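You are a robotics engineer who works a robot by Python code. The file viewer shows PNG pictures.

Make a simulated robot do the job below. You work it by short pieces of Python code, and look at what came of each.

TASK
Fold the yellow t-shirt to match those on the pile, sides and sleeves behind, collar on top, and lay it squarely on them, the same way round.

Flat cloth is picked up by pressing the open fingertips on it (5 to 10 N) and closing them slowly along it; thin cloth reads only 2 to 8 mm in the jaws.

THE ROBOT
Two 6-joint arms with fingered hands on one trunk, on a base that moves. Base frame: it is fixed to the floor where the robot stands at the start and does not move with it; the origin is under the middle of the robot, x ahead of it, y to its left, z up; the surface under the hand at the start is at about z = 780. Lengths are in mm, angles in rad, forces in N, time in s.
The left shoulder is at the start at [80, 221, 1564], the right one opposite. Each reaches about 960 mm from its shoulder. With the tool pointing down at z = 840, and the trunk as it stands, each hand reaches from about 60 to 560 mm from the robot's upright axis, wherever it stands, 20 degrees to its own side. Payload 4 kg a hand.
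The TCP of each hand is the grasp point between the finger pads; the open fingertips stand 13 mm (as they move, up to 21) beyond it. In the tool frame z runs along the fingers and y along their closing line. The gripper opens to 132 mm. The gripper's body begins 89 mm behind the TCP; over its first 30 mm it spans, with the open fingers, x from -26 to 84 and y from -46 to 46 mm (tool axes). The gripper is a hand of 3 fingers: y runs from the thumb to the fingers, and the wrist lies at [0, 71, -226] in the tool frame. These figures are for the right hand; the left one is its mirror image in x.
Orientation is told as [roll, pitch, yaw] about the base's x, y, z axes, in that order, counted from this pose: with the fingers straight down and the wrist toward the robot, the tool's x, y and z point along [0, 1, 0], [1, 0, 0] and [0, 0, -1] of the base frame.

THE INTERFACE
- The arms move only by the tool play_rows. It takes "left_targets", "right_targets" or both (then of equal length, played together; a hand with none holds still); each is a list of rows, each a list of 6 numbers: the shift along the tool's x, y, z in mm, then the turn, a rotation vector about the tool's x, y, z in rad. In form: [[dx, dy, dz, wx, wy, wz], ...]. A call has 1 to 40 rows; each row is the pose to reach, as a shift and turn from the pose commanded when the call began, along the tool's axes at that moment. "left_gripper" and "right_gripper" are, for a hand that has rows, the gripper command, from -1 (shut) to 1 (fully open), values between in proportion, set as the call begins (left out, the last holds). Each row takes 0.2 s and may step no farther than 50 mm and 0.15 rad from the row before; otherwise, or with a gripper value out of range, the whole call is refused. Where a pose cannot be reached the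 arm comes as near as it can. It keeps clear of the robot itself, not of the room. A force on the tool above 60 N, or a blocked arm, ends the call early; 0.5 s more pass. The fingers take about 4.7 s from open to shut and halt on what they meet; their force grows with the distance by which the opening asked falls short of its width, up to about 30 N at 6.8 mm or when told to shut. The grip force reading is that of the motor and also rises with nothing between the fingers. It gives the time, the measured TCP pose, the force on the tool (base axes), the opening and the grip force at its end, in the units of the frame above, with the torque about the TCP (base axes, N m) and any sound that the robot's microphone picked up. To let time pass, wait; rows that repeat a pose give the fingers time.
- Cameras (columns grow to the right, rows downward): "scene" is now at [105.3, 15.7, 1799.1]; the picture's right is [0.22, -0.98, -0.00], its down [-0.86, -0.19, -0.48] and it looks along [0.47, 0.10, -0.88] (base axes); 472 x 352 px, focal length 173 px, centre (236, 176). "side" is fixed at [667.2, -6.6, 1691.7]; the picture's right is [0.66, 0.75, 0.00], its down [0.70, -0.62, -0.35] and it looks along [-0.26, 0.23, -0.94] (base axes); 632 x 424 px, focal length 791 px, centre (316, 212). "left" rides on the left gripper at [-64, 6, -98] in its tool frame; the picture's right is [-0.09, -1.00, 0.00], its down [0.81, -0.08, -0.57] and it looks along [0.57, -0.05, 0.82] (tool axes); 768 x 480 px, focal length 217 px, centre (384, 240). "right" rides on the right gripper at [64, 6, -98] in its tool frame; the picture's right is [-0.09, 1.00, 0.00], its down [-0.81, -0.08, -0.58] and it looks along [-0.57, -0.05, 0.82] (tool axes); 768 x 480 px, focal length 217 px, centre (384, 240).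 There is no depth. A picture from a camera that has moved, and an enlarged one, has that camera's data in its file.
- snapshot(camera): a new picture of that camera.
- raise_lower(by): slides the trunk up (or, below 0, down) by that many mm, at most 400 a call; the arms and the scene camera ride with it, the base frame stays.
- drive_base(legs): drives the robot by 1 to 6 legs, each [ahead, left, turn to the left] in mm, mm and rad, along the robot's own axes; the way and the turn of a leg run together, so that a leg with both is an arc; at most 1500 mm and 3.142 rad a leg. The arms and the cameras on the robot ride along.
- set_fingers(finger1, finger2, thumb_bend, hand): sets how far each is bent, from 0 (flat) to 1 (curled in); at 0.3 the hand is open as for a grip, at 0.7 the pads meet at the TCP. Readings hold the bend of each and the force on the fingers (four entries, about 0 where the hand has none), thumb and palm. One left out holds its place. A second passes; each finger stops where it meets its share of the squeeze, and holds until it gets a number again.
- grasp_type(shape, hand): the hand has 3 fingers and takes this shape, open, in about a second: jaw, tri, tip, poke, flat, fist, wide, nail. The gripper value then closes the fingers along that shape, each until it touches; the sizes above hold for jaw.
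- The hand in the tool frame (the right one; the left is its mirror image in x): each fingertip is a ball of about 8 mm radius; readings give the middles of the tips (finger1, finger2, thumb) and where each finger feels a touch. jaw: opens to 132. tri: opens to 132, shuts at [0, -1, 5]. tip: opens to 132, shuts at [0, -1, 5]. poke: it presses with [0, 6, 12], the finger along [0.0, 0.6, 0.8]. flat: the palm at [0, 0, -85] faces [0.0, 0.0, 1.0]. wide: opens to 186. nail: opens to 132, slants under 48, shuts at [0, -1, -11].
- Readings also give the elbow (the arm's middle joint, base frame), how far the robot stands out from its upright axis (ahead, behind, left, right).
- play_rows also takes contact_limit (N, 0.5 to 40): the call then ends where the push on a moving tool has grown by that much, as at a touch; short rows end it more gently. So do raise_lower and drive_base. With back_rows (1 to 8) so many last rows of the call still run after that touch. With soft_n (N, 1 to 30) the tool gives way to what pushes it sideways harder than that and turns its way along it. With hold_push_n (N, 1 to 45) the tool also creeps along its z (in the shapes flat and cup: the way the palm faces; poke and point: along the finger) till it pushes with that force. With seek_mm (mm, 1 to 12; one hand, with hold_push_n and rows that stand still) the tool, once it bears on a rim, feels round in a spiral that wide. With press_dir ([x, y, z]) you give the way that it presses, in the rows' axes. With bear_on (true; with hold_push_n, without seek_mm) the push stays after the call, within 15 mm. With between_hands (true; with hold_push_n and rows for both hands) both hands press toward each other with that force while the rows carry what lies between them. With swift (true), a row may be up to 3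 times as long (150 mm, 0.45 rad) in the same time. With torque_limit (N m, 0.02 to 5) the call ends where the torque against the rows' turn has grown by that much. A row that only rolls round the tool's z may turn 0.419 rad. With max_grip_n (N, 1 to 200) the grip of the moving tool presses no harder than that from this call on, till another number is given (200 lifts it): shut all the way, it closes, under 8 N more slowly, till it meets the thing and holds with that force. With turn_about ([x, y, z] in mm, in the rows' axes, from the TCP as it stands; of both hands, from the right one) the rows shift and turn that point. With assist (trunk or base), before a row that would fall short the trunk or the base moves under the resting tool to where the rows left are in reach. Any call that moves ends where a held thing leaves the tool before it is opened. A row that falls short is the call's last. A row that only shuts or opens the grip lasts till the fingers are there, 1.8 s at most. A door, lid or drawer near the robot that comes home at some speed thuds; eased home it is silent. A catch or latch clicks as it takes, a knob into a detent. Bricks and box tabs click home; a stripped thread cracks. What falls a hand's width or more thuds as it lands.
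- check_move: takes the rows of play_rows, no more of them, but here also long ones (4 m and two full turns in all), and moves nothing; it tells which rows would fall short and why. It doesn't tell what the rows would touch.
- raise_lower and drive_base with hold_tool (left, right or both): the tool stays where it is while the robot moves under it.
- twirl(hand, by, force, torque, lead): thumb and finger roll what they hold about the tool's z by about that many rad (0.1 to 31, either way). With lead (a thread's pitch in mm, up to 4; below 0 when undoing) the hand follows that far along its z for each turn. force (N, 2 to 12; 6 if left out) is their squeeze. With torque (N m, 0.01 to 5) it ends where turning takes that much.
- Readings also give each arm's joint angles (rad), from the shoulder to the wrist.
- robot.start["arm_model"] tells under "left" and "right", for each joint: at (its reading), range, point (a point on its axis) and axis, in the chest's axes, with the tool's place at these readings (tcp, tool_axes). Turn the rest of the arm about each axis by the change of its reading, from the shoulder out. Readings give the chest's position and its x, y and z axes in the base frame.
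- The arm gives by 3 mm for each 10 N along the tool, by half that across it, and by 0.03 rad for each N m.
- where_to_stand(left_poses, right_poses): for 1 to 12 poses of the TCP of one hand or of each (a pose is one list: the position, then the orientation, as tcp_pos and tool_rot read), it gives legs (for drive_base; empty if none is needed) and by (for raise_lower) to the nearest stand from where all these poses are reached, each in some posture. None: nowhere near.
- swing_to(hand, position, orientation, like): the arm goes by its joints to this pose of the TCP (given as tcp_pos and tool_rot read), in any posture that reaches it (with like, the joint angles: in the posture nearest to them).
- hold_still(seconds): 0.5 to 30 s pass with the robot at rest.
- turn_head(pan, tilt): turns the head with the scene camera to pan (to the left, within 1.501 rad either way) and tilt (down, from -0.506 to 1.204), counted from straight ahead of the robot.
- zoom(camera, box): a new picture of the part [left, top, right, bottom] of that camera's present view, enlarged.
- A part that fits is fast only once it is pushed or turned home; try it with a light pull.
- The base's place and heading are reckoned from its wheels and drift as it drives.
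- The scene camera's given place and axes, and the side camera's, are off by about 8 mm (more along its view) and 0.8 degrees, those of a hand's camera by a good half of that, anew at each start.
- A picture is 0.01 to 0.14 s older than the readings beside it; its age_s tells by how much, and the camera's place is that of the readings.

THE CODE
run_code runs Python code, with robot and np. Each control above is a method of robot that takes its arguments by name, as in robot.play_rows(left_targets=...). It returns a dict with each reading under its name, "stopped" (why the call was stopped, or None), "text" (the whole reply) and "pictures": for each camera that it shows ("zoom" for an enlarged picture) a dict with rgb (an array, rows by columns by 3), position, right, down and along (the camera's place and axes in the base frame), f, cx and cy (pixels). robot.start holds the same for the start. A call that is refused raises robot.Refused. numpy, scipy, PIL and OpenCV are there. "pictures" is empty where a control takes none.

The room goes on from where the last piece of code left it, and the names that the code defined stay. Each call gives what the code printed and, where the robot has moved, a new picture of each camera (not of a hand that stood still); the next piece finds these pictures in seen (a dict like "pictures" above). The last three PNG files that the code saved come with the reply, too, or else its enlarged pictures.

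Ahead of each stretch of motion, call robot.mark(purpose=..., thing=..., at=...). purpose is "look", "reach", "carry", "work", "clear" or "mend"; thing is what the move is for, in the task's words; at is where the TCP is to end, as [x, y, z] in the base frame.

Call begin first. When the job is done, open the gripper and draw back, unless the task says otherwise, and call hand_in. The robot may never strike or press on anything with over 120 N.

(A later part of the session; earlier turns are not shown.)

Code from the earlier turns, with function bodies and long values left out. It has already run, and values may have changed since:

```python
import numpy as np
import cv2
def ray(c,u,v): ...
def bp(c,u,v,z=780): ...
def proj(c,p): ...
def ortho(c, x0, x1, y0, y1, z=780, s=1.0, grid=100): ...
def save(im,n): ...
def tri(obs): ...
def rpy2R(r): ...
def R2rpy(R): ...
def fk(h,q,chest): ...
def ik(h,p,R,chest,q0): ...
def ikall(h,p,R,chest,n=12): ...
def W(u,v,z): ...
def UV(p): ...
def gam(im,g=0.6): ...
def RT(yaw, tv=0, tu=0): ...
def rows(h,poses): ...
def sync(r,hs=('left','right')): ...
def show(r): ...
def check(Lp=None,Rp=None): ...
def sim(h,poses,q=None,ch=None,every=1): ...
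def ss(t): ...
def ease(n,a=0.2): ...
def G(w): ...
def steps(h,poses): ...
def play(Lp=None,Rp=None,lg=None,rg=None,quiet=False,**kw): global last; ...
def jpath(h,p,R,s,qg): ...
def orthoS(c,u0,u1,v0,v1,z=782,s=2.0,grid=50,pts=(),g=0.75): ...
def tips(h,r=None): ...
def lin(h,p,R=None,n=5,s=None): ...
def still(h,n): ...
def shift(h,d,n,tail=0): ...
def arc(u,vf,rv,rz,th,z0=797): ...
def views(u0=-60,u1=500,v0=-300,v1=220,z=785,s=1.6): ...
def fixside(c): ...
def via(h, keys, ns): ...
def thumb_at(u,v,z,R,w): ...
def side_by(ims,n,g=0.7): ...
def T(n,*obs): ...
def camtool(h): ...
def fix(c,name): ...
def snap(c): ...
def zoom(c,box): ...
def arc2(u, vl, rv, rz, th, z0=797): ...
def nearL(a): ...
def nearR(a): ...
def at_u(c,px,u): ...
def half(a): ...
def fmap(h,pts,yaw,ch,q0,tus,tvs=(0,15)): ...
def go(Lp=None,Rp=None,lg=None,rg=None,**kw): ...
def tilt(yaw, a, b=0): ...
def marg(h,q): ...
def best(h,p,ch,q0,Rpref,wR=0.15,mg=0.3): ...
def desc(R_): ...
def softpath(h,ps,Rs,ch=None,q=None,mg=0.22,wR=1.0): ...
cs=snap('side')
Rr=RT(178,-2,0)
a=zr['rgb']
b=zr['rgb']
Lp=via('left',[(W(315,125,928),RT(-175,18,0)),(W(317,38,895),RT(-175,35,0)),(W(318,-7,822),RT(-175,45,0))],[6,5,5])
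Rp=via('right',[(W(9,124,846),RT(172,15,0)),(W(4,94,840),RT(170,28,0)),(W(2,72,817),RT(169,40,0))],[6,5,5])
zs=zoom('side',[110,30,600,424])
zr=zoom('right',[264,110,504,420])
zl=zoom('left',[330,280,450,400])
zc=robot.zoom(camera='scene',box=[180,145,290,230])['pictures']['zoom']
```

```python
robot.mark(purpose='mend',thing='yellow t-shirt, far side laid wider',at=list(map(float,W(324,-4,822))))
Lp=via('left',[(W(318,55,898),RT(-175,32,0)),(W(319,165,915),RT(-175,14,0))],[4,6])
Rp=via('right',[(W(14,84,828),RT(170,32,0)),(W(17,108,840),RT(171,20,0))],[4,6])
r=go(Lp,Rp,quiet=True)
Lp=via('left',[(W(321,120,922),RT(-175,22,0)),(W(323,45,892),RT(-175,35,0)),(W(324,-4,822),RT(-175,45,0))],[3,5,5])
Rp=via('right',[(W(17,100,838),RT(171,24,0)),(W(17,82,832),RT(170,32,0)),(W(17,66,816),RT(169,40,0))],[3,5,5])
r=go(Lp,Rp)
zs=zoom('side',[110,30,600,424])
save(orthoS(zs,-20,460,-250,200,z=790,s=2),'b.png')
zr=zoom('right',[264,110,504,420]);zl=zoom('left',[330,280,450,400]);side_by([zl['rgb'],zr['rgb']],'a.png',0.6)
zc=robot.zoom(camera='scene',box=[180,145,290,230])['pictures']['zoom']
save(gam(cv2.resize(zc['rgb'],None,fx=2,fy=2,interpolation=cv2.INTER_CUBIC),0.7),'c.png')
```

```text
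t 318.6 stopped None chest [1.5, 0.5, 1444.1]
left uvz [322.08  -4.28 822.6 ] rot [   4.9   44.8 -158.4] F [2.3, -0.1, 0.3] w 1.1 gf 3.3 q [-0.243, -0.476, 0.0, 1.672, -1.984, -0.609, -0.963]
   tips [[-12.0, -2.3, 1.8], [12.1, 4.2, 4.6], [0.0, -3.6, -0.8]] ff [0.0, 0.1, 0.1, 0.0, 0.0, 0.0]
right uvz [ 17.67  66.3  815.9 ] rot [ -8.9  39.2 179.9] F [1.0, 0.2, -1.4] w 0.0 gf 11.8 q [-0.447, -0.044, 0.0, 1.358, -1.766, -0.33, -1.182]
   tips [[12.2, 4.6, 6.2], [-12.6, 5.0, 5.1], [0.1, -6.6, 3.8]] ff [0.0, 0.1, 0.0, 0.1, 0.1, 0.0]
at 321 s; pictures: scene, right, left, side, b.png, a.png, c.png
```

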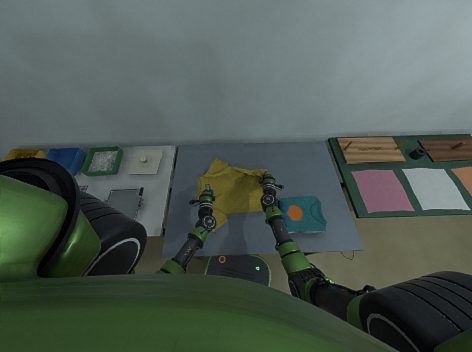

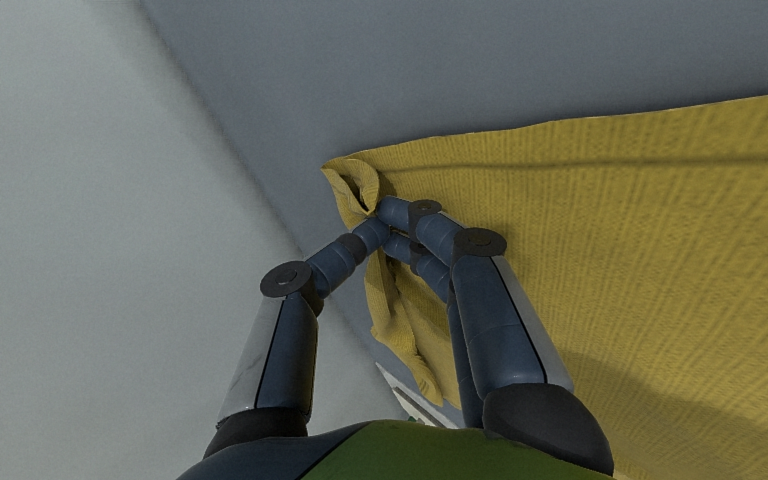

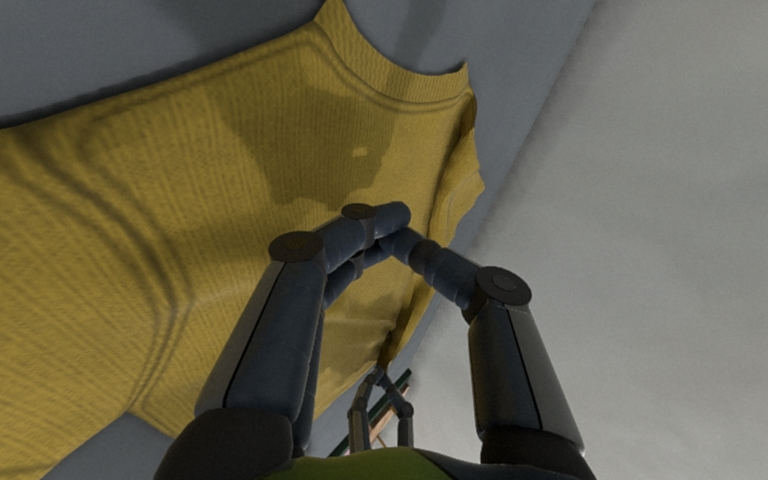

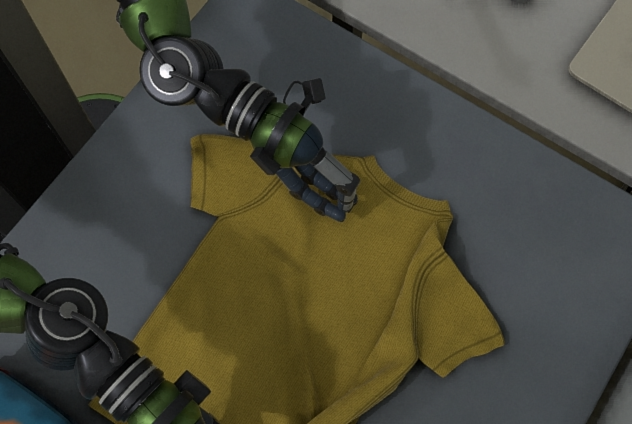

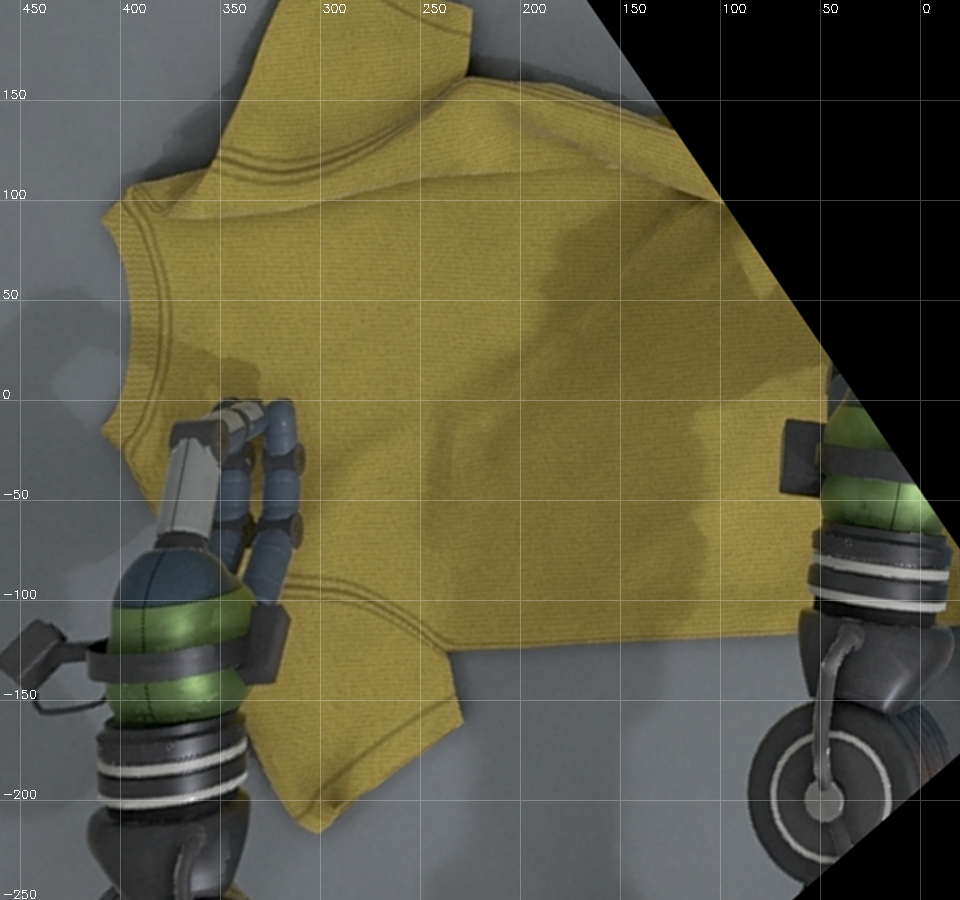

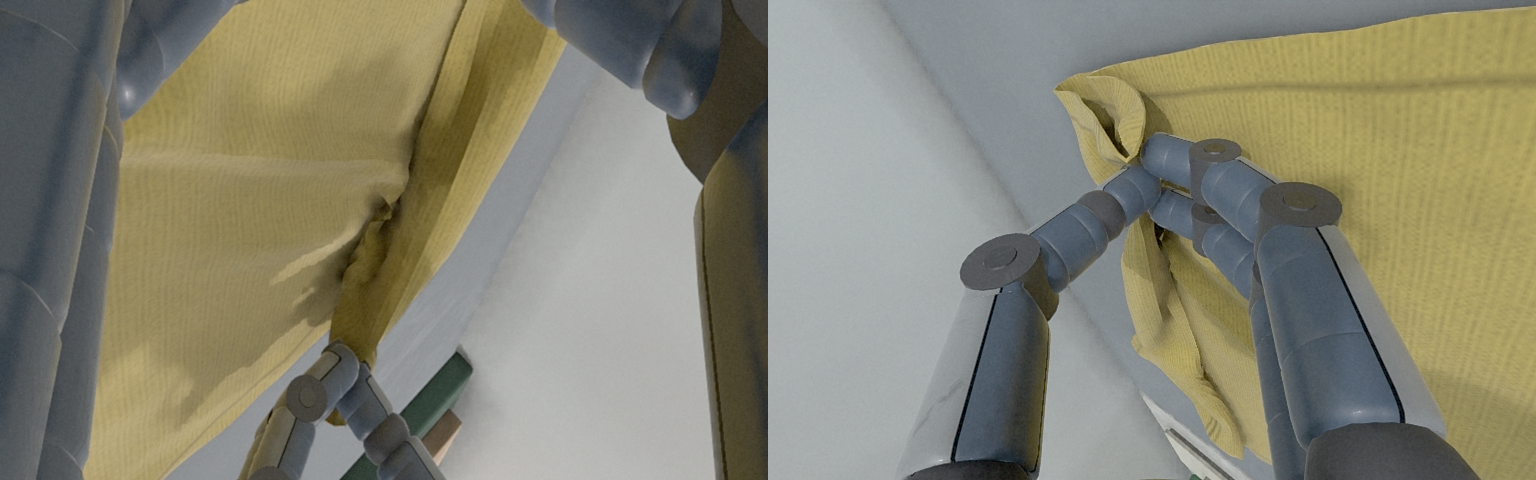

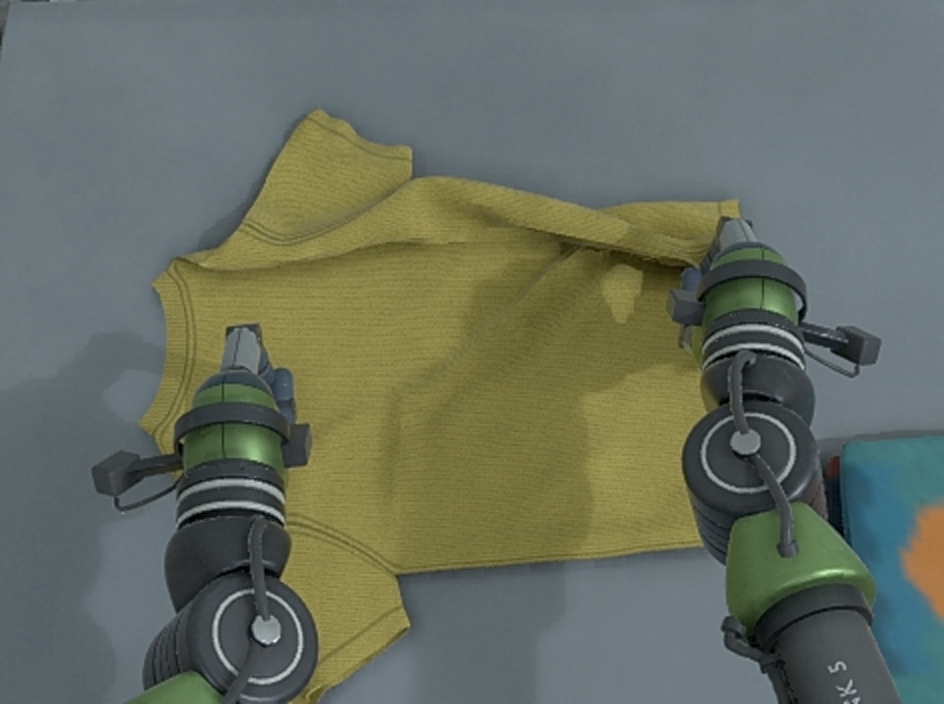

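```python
zs1=zoom('side',[420,290,530,390]);save(orthoS(zs1,210,350,140,260,z=786,s=5,grid=10),'a.png')
c=UV(bp(cs,503,341,786));print(c)
robot.mark(purpose='mend',thing='yellow t-shirt, far cuff',at=list(map(float,W(c[0]-2,c[1]-24,796))))
Rl=RT(-180,-2,0)
Lp=via('left',[(W(312,90,868),RT(-177,24,0)),(W(c[0]-2,c[1]-24,838),Rl)],[5,6])
r=go(Lp,None,G(25),None)
zl=zoom('left',[264,110,504,350]);save(np.hstack([orthoS(zs1,220,350,140,260,z=786,s=5,grid=10),orthoS(zl,220,350,140,260,z=786,s=5,grid=10)]),'a.png')
```

```text
[298.87 230.49 786.  ]
t 324.2 stopped None chest [3.3, 0.6, 1444.1]
left uvz [296.98 206.19 838.7 ] rot [   0.1   -1.9 -165.2] F [1.2, -0.3, 0.0] w 23.6 gf 0.1 q [0.059, 0.363, 0.0, 1.206, -0.152, -0.916, -2.892]
   tips [[-11.9, 21.5, 5.7], [11.9, 19.6, 5.2], [-0.7, -22.0, 5.5]] ff [0.0, 0.0, 0.0, 0.0, 0.1, 0.0]
right uvz [ 17.64  66.4  816.1 ] rot [ -8.9  39.2 179.8] F [1.0, 0.0, -1.4] w 0.0 gf 12.0 q [-0.449, -0.047, 0.0, 1.363, -1.763, -0.332, -1.185]
   tips [[12.2, 4.6, 6.2], [-12.6, 5.0, 5.1], [0.1, -6.6, 3.8]] ff [0.1, 0.0, 0.1, 0.0, 0.0, 0.0]
at 325 s; pictures: scene, left, side, a.png
```

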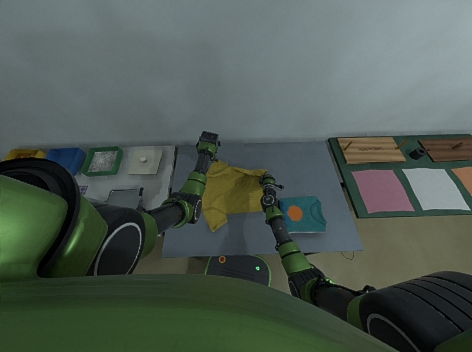

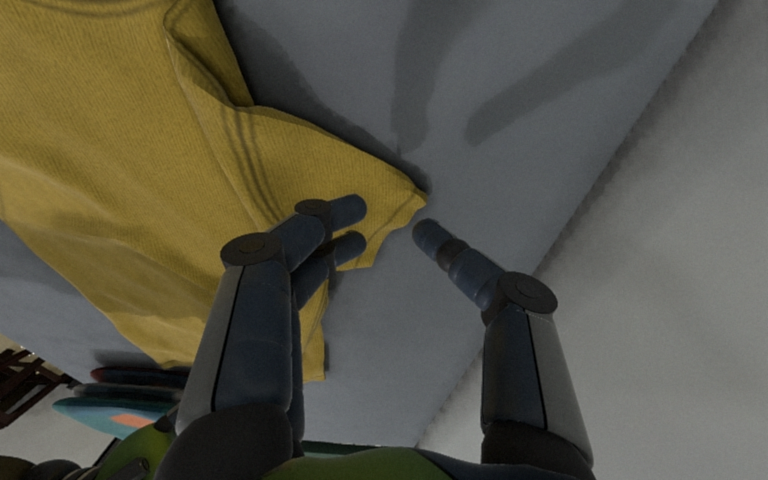

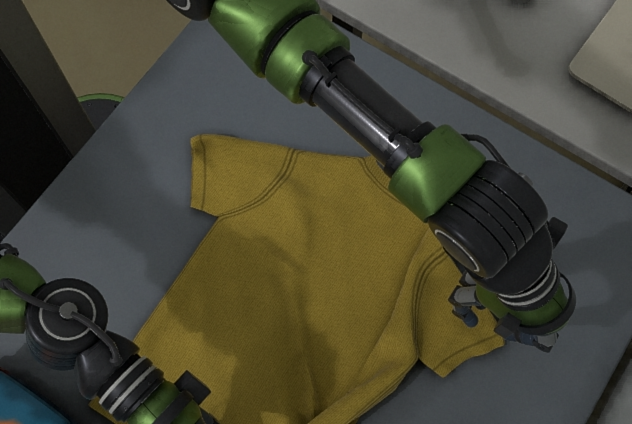

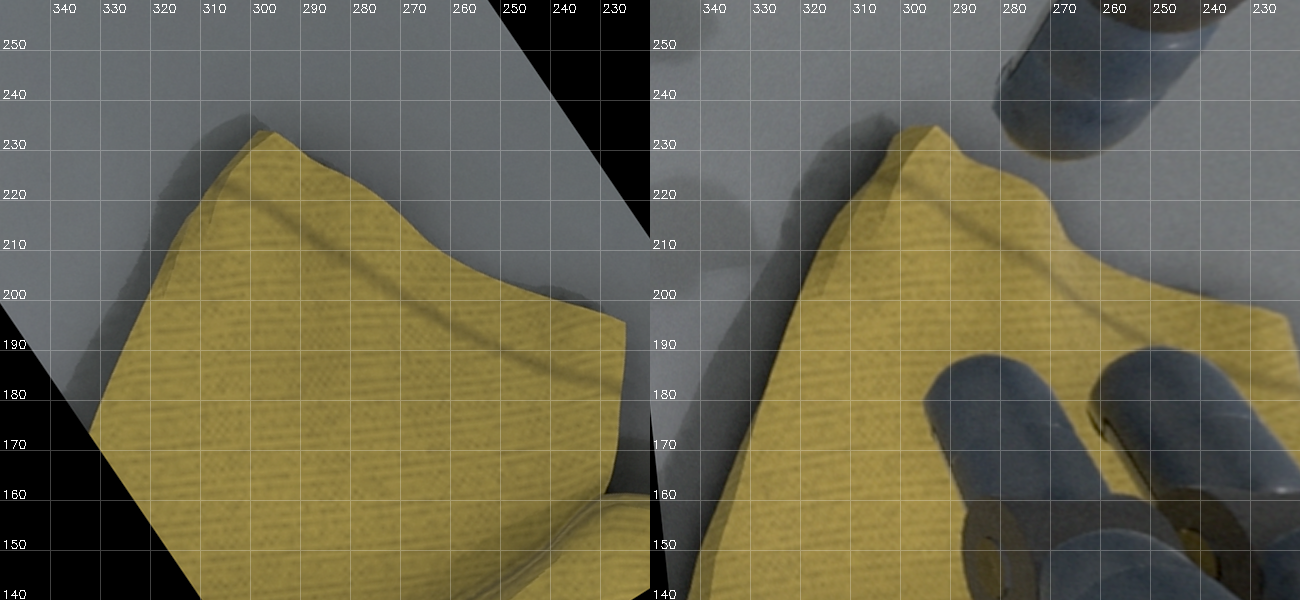

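```python
r=go(via('left',[(W(294,204,820),Rl),(W(294,203,803),Rl)],[2,3]),None,G(23),None,quiet=True)
r=play(still('left',5),None,hold_push_n=7);print(tips('left'))
zl=zoom('left',[284,130,484,330]);a=zl['rgb']
r=play(still('left',7),None,-1,None,hold_push_n=7,max_grip_n=12);print(tips('left'))
Lp=via('left',[(W(300,205,830),RT(-179,0,0)),(W(315,226,858),RT(-177,2,0))],[3,4])
Rp=via('right',[(W(14,100,838),RT(171,25,0)),(W(13,138,832),RT(172,10,0))],[3,4])
r=go(Lp,Rp)
zl=zoom('left',[234,80,534,380]);side_by([a,zl['rgb']],'a.png',0.6)
zs=zoom('side',[110,30,600,424])
save(orthoS(zs,-20,460,-250,260,z=786,s=1.8),'b.png')
zc=robot.zoom(camera='scene',box=[170,130,310,240])['pictures']['zoom']
save(gam(cv2.resize(zc['rgb'],None,fx=2,fy=2,interpolation=cv2.INTER_CUBIC),0.7),'c.png')
```

```text
t 329.7 stopped None chest [2.1, 0.2, 1444.3]
left uvz [293.47 204.17 796.6 ] rot [   0.2   -1.3 -165.2] F [1.0, 0.1, 6.9] w 22.0 gf 0.1 q [0.052, 0.38, 0.0, 1.049, -0.182, -0.771, -2.848]
   tips [[-11.9, 18.7, 4.4], [12.9, 19.6, 4.8], [0.0, -19.6, 4.3]] ff [0.0, 0.0, 0.1, 0.1, 0.1, 0.0]
right uvz [ 17.55  65.96 816.3 ] rot [ -9.   39.2 179.8] F [1.0, 0.2, -1.4] w 0.0 gf 11.6 q [-0.449, -0.045, 0.0, 1.361, -1.765, -0.33, -1.182]
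   tips [[12.2, 4.6, 6.2], [-12.6, 5.0, 5.1], [0.1, -6.6, 3.8]] ff [0.1, 0.1, 0.0, 0.0, 0.0, 0.1]
[[305.15 185.24 792.58]
 [280.34 184.6  792.3 ]
 [293.67 223.66 791.85]]
t 333.2 stopped None chest [2.1, 0.1, 1444.2]
left uvz [292.92 204.34 797.  ] rot [   0.1   -1.6 -165.2] F [0.3, 0.2, 7.9] w 0.0 gf 11.9 q [0.051, 0.384, 0.0, 1.047, -0.182, -0.777, -2.847]
   tips [[-11.4, 5.1, 5.7], [12.2, 6.1, 5.2], [0.3, -6.6, 4.4]] ff [0.1, 0.0, 0.0, 0.0, 0.1, 0.0]
right uvz [ 17.43  66.03 816.3 ] rot [ -9.   39.2 179.8] F [0.9, 0.2, -1.6] w 0.0 gf 11.9 q [-0.449, -0.045, 0.0, 1.361, -1.765, -0.33, -1.183]
   tips [[12.2, 4.6, 6.2], [-12.6, 5.0, 5.1], [0.1, -6.6, 3.8]] ff [0.0, 0.0, 0.0, 0.1, 0.1, 0.1]
[[304.25 198.96 791.42]
 [280.64 198.23 792.  ]
 [292.68 210.81 792.42]]
t 335.7 stopped None chest [4.1, 0.9, 1444.1]
left uvz [315.34 224.97 854.7 ] rot [   0.1    1.8 -163. ] F [0.9, -0.9, -0.4] w 0.0 gf 11.8 q [0.091, 0.363, 0.0, 1.241, -0.176, -0.888, -2.875]
   tips [[-11.4, 5.1, 5.7], [12.8, 5.2, 5.7], [-0.3, -5.9, 4.4]] ff [0.0, 0.0, 0.0, 0.0, 0.0, 0.1]
right uvz [ 13.29 137.81 832.2 ] rot [  -1.5    9.9 -174.3] F [-0.2, 0.5, -0.6] w 0.0 gf 12.1 q [-0.367, 0.339, 0.0, 1.169, -0.3, -0.67, -2.714]
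   tips [[12.0, 3.3, 6.0], [-12.6, 5.0, 5.1], [0.1, -6.6, 3.8]] ff [0.1, 0.0, 0.0, 0.0, 0.0, 0.1]
at 336 s; pictures: scene, right, left, side, a.png, b.png, c.png
```

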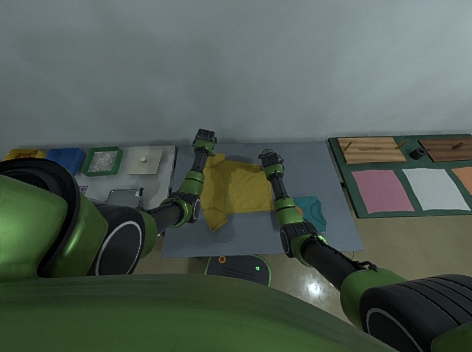

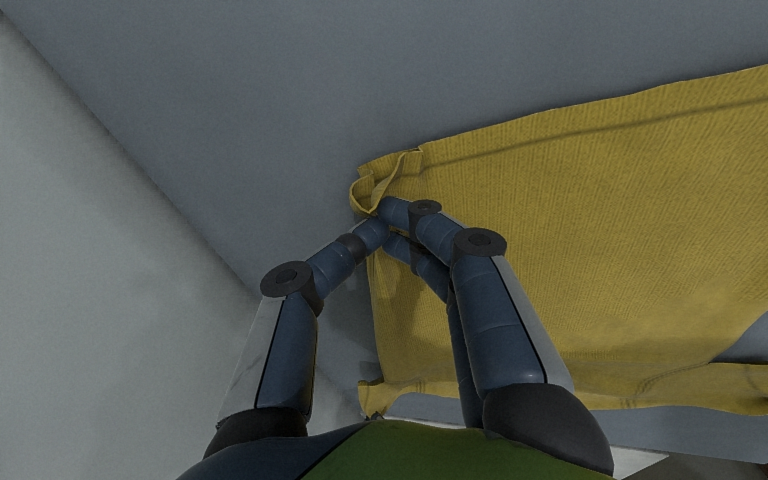

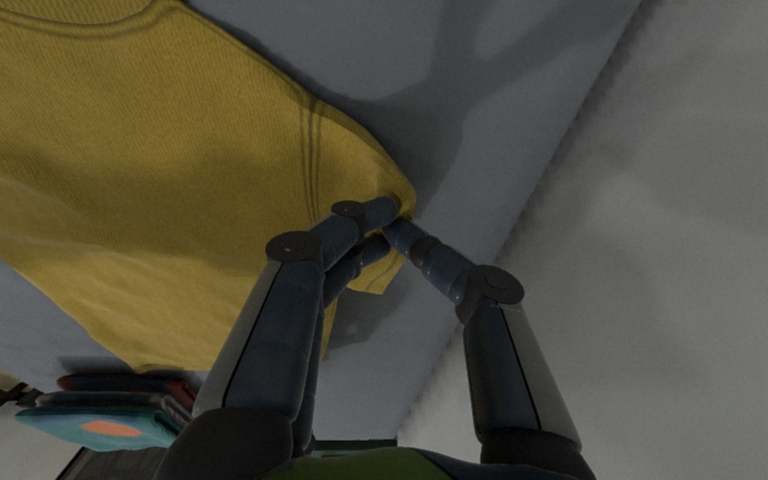

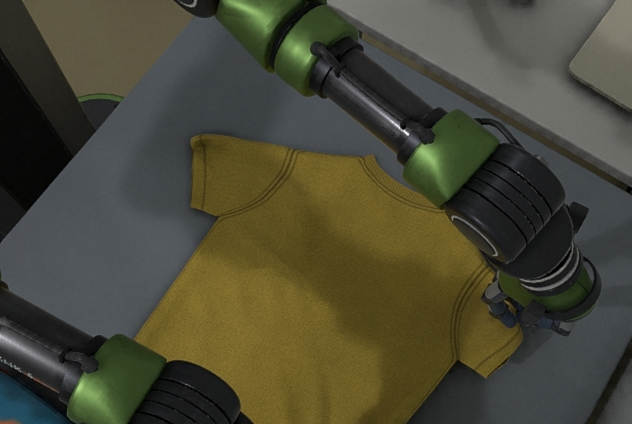

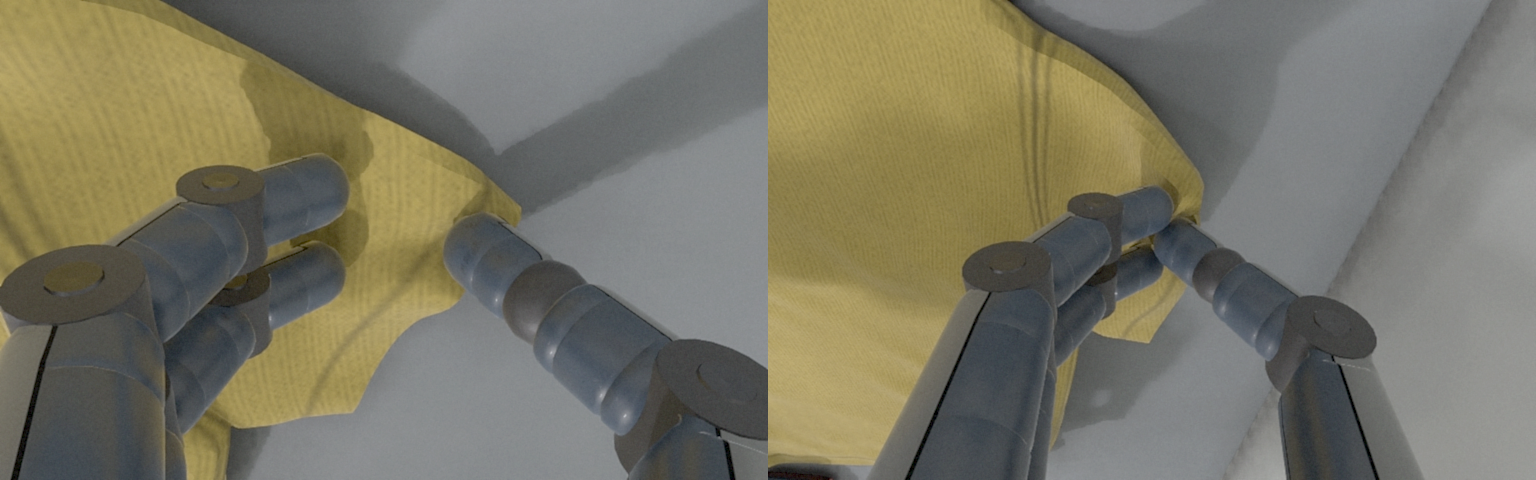

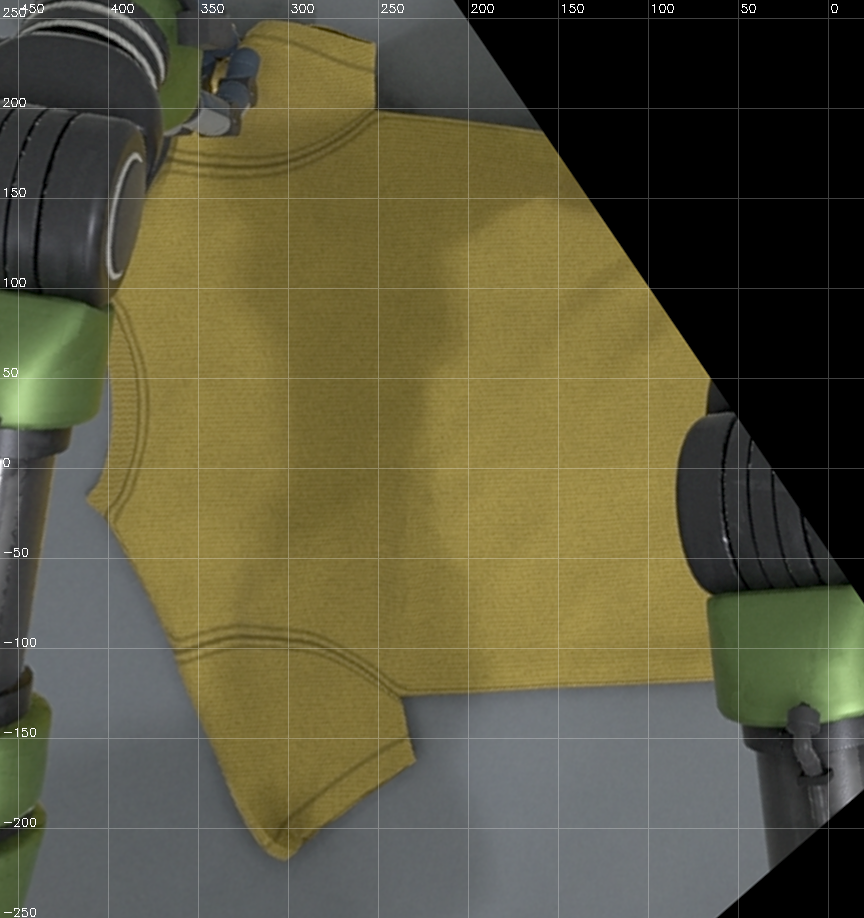

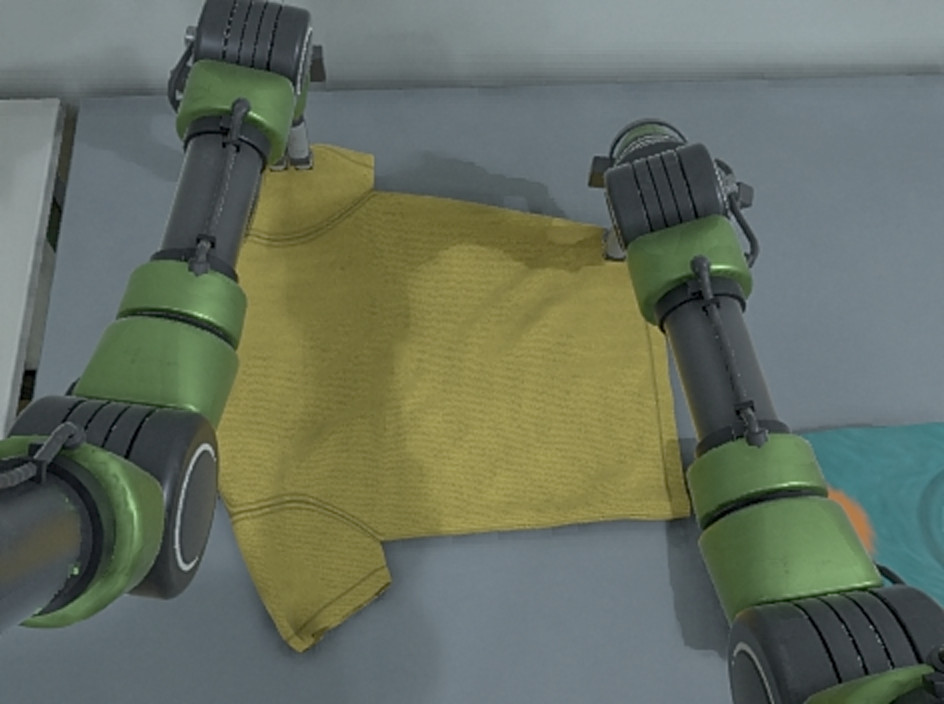

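```python
robot.mark(purpose='work',thing='yellow t-shirt, far side and sleeve folded behind',at=list(map(float,W(319,24,820))))
Lp=via('left',[(W(316,183,890),RT(-176,9,0)),(W(317,125,903),RT(-175,20,0)),(W(318,62,878),RT(-175,34,0)),(W(319,24,821),RT(-175,45,0))],[4,4,4,5])
Rp=via('right',[(W(13,126,840),RT(172,15,0)),(W(14,108,843),RT(171,22,0)),(W(15,85,834),RT(170,32,0)),(W(16,66,816),RT(169,40,0))],[4,4,4,5])
r=go(Lp,Rp)
def look3(u0=-20,u1=460,v0=-250,v1=200):
    global zs,zr,zl,zc
    zs=zoom('side',[110,30,600,424])
    save(orthoS(zs,u0,u1,v0,v1,z=790,s=2),'b.png')
    zr=zoom('right',[234,110,534,420]);zl=zoom('left',[234,60,534,420]);side_by([zl['rgb'],zr['rgb']],'a.png',0.6)
    zc=robot.zoom(camera='scene',box=[180,145,290,230])['pictures']['zoom']
    save(gam(cv2.resize(zc['rgb'],None,fx=2,fy=2,interpolation=cv2.INTER_CUBIC),0.7),'c.png')
look3()
```

```text
t 339.9 stopped None chest [1.6, 0.4, 1444.1]
left uvz [320.16  22.46 818.8 ] rot [   4.7   44.4 -159.4] F [2.8, -0.2, -0.2] w 0.0 gf 12.7 q [-0.169, -0.417, 0.0, 1.628, -2.035, -0.525, -0.941]
   tips [[-11.4, 5.1, 7.0], [12.0, 1.6, 4.0], [0.0, -5.3, 4.2]] ff [0.1, 0.0, 0.0, 0.0, 0.0, 0.0]
right uvz [ 16.36  65.76 815.9 ] rot [ -9.3  39.  179.8] F [0.8, 0.4, -1.8] w 0.0 gf 11.7 q [-0.44, -0.045, 0.0, 1.361, -1.768, -0.318, -1.176]
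   tips [[11.8, 5.0, 6.0], [-12.6, 5.0, 5.1], [0.1, -6.6, 3.8]] ff [0.0, 0.1, 0.0, 0.0, 0.0, 0.0]
at 340 s; pictures: scene, right, left, side, b.png, a.png, c.png
```

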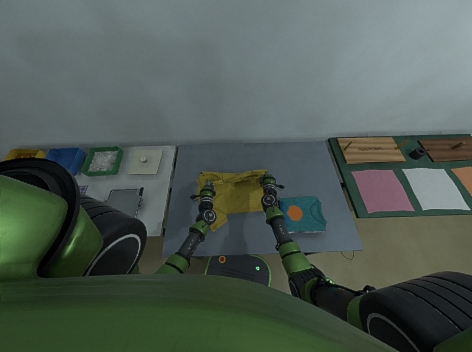

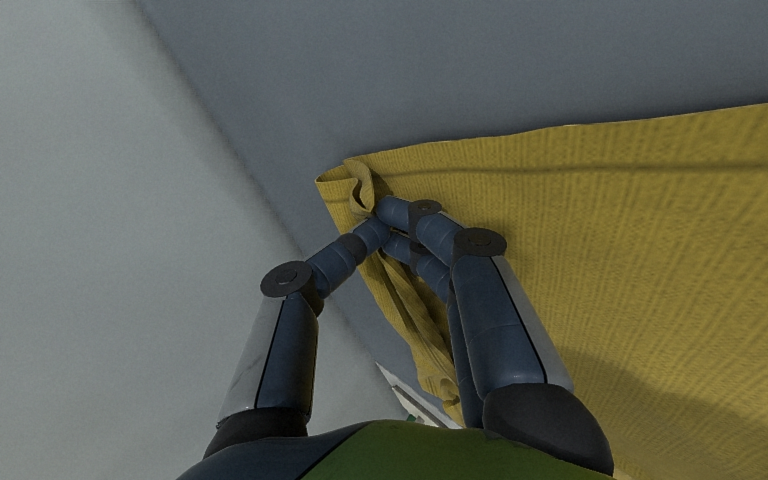

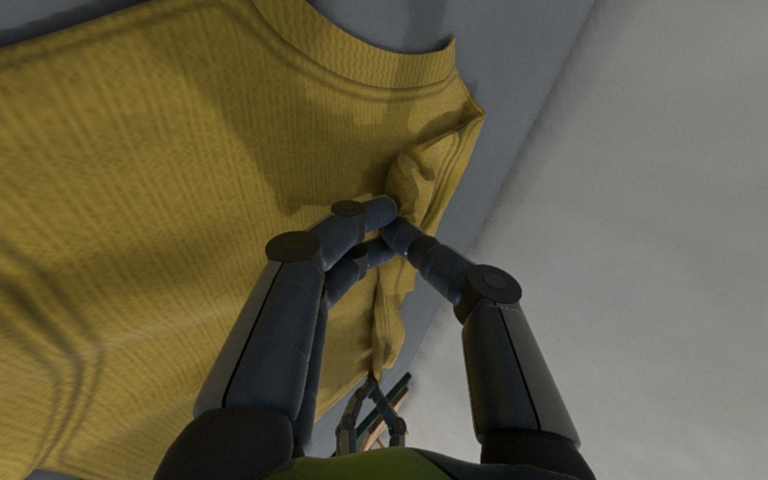

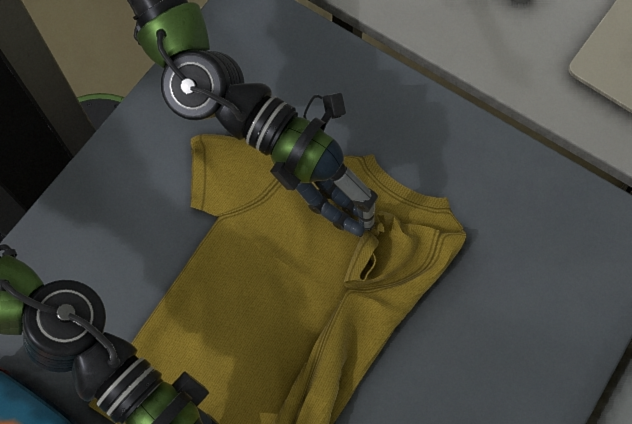

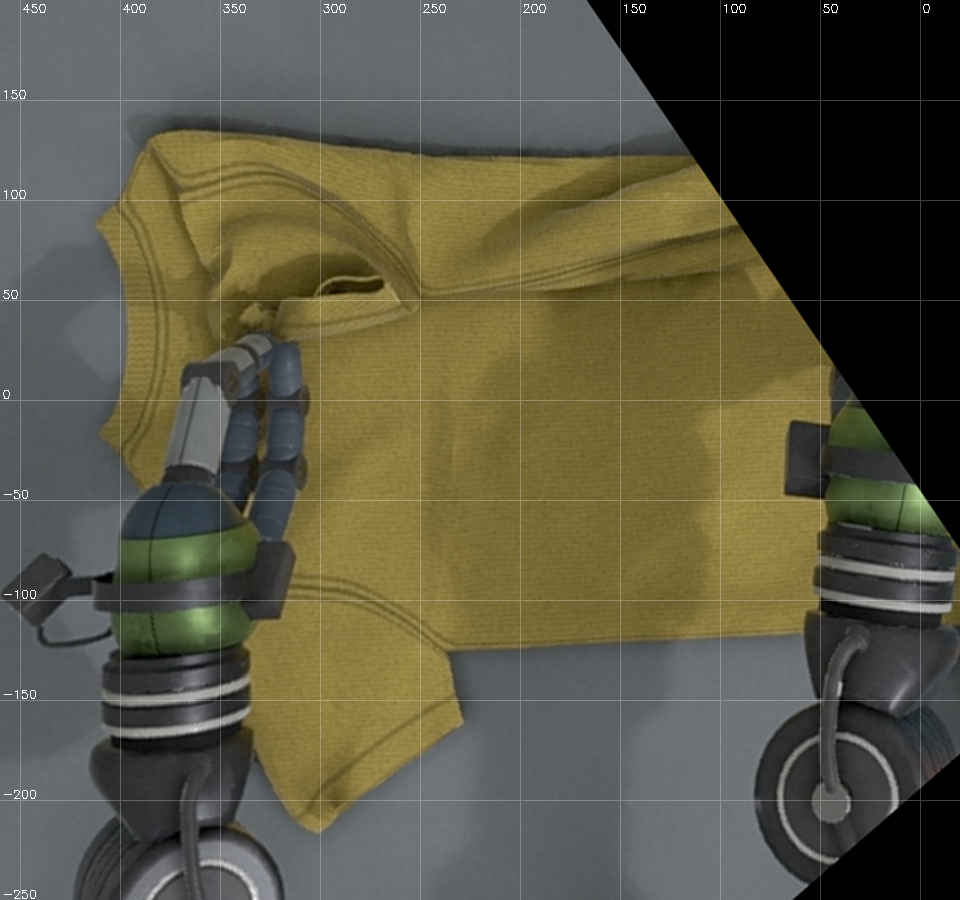

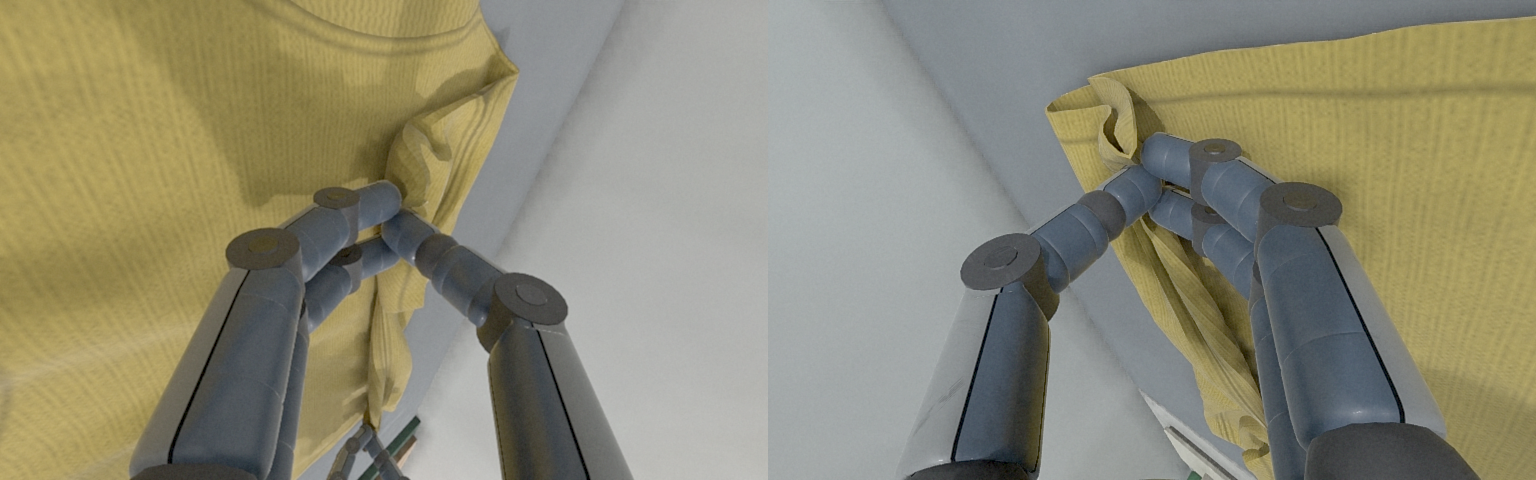

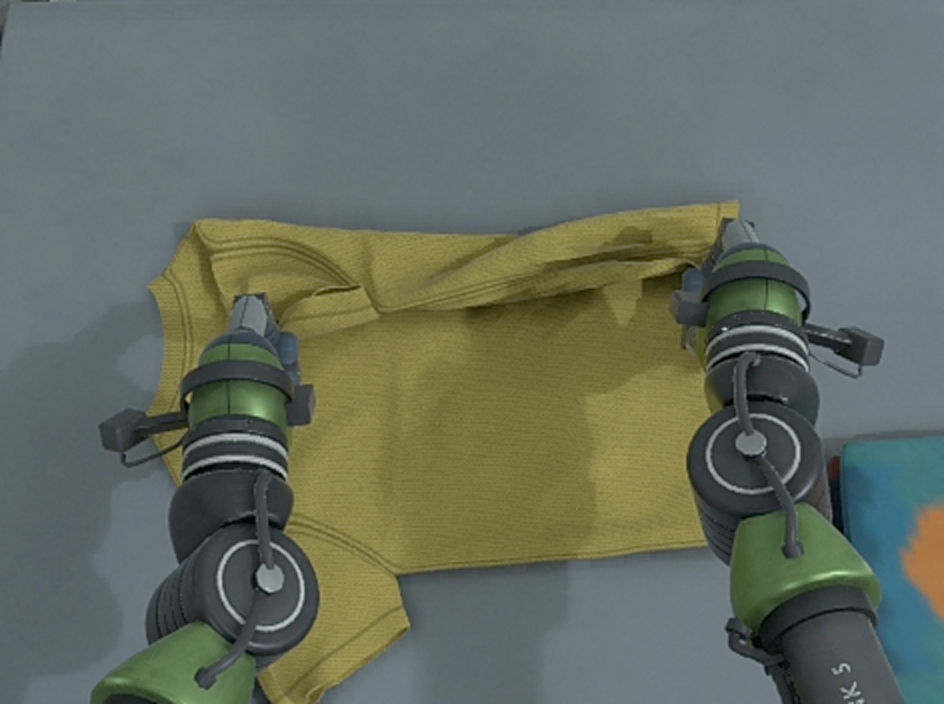

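```python
r=go(lin('left',W(318,3,820),RT(-175,45,0),4),lin('right',W(12,44,814),RT(169,40,0),4))
look3()
```

```text
t 341.2 stopped None chest [1.3, 0.4, 1444.1]
left uvz [319.13   1.68 818.1 ] rot [   4.7   44.4 -159.4] F [2.8, -0.2, 0.0] w 0.0 gf 12.0 q [-0.225, -0.459, 0.0, 1.651, -2.009, -0.579, -0.949]
   tips [[-11.4, 5.1, 7.0], [12.0, 1.6, 4.0], [0.0, -5.3, 4.2]] ff [0.0, 0.0, 0.1, 0.0, 0.0, 0.1]
right uvz [ 12.66  44.5  814.1 ] rot [ -9.4  39.1 179.8] F [0.7, 0.6, -1.6] w 0.0 gf 12.2 q [-0.442, -0.101, 0.0, 1.412, -1.78, -0.319, -1.162]
   tips [[11.8, 5.0, 6.0], [-12.6, 5.0, 5.1], [0.1, -6.6, 3.8]] ff [0.0, 0.0, 0.0, 0.1, 0.1, 0.0]
at 341 s; pictures: scene, right, left, side, b.png, a.png, c.png
```

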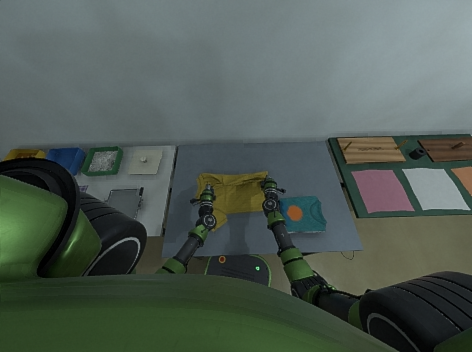

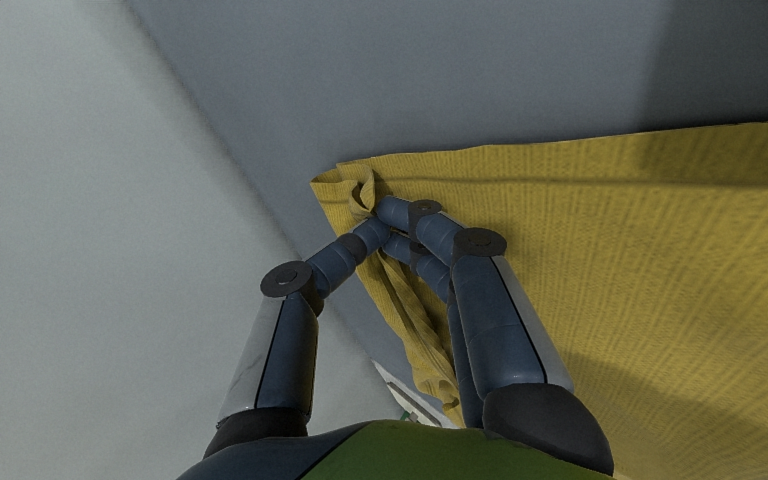

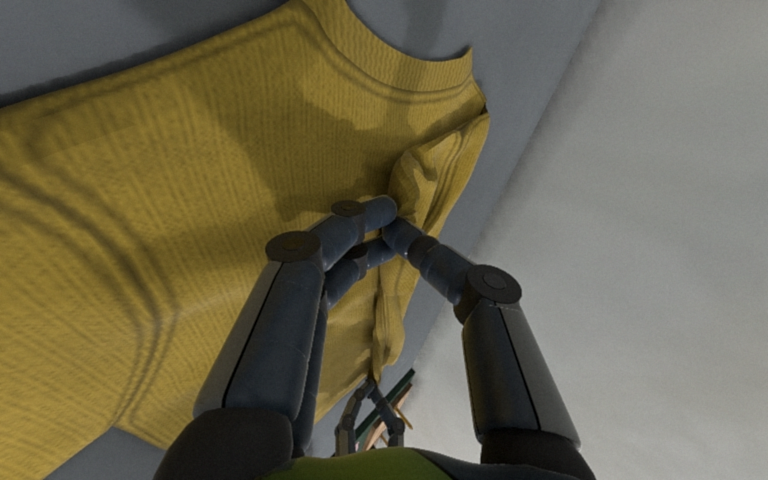

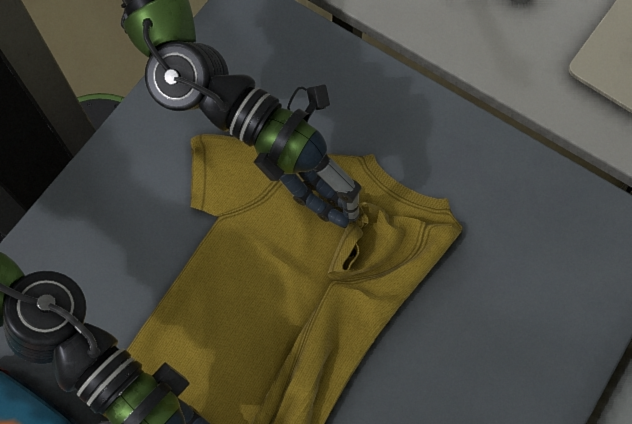

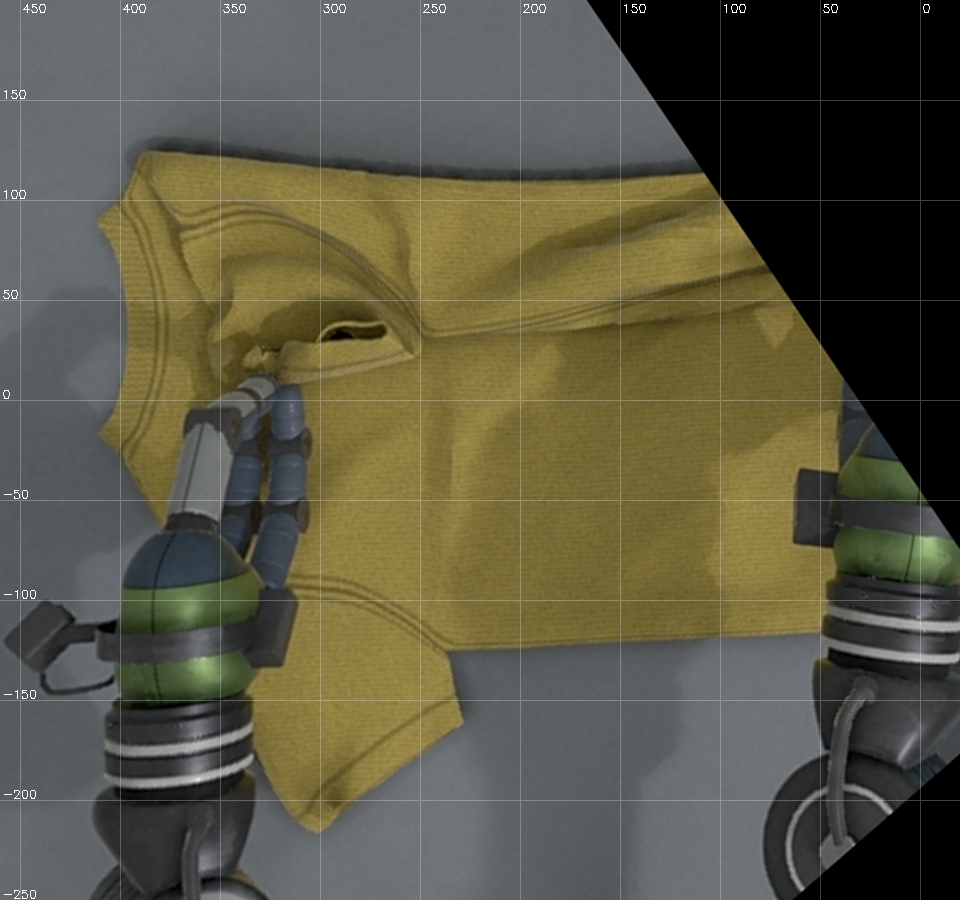

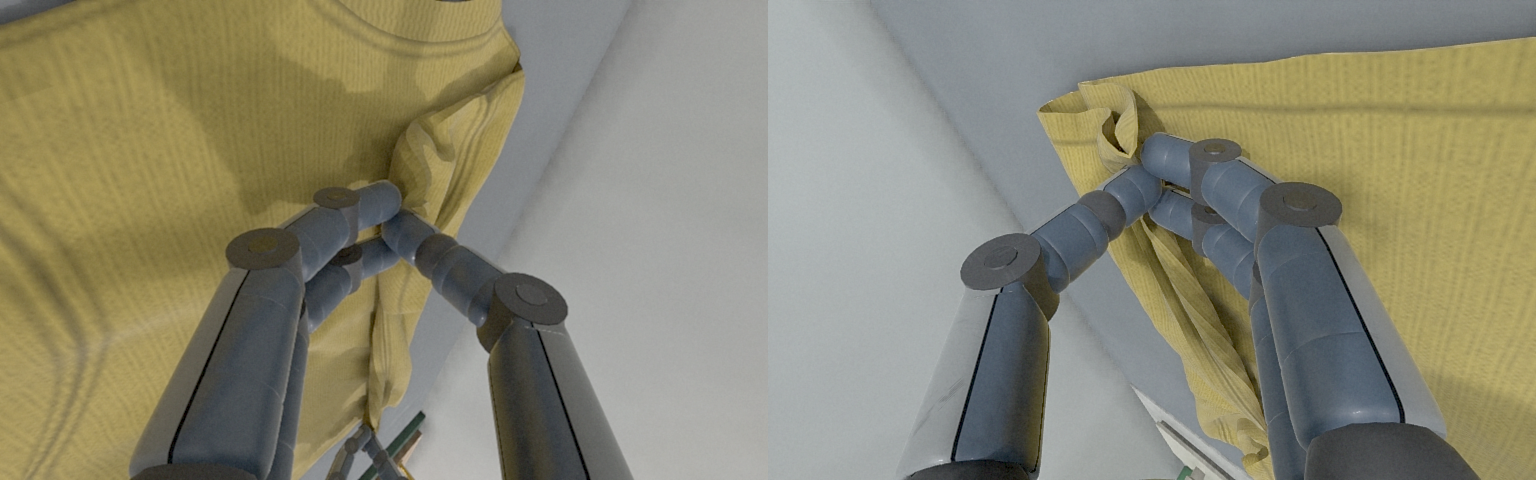

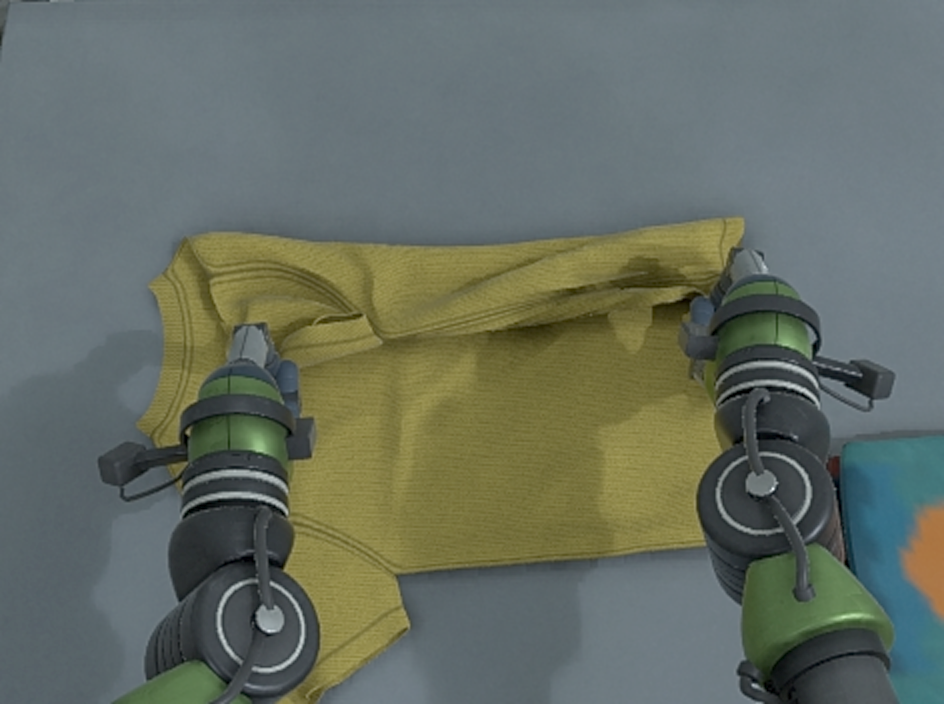

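```python
r=go(lin('left',W(300,18,821),RT(-175,45,0),4),lin('right',W(15,70,816),RT(169,40,0),4))
look3()
```

```text
t 342.6 stopped None chest [1.8, 0.5, 1444.1]
left uvz [301.29  16.35 818.6 ] rot [   4.7   44.4 -159.4] F [2.1, 0.2, 0.0] w 0.0 gf 12.4 q [-0.272, -0.408, 0.0, 1.623, -1.934, -0.613, -1.018]
   tips [[-11.4, 5.1, 7.0], [12.0, 1.6, 4.0], [0.0, -5.3, 4.2]] ff [0.0, 0.1, 0.0, 0.0, 0.0, 0.1]
right uvz [ 15.21  70.32 816.1 ] rot [ -9.3  39.  179.8] F [0.4, 0.4, -1.8] w 0.0 gf 11.8 q [-0.435, -0.035, 0.0, 1.351, -1.772, -0.311, -1.175]
   tips [[11.8, 5.0, 6.0], [-12.6, 5.0, 5.1], [0.1, -6.6, 3.8]] ff [0.1, 0.0, 0.0, 0.0, 0.0, 0.0]
at 343 s; pictures: scene, right, left, side, b.png, a.png, c.png
```

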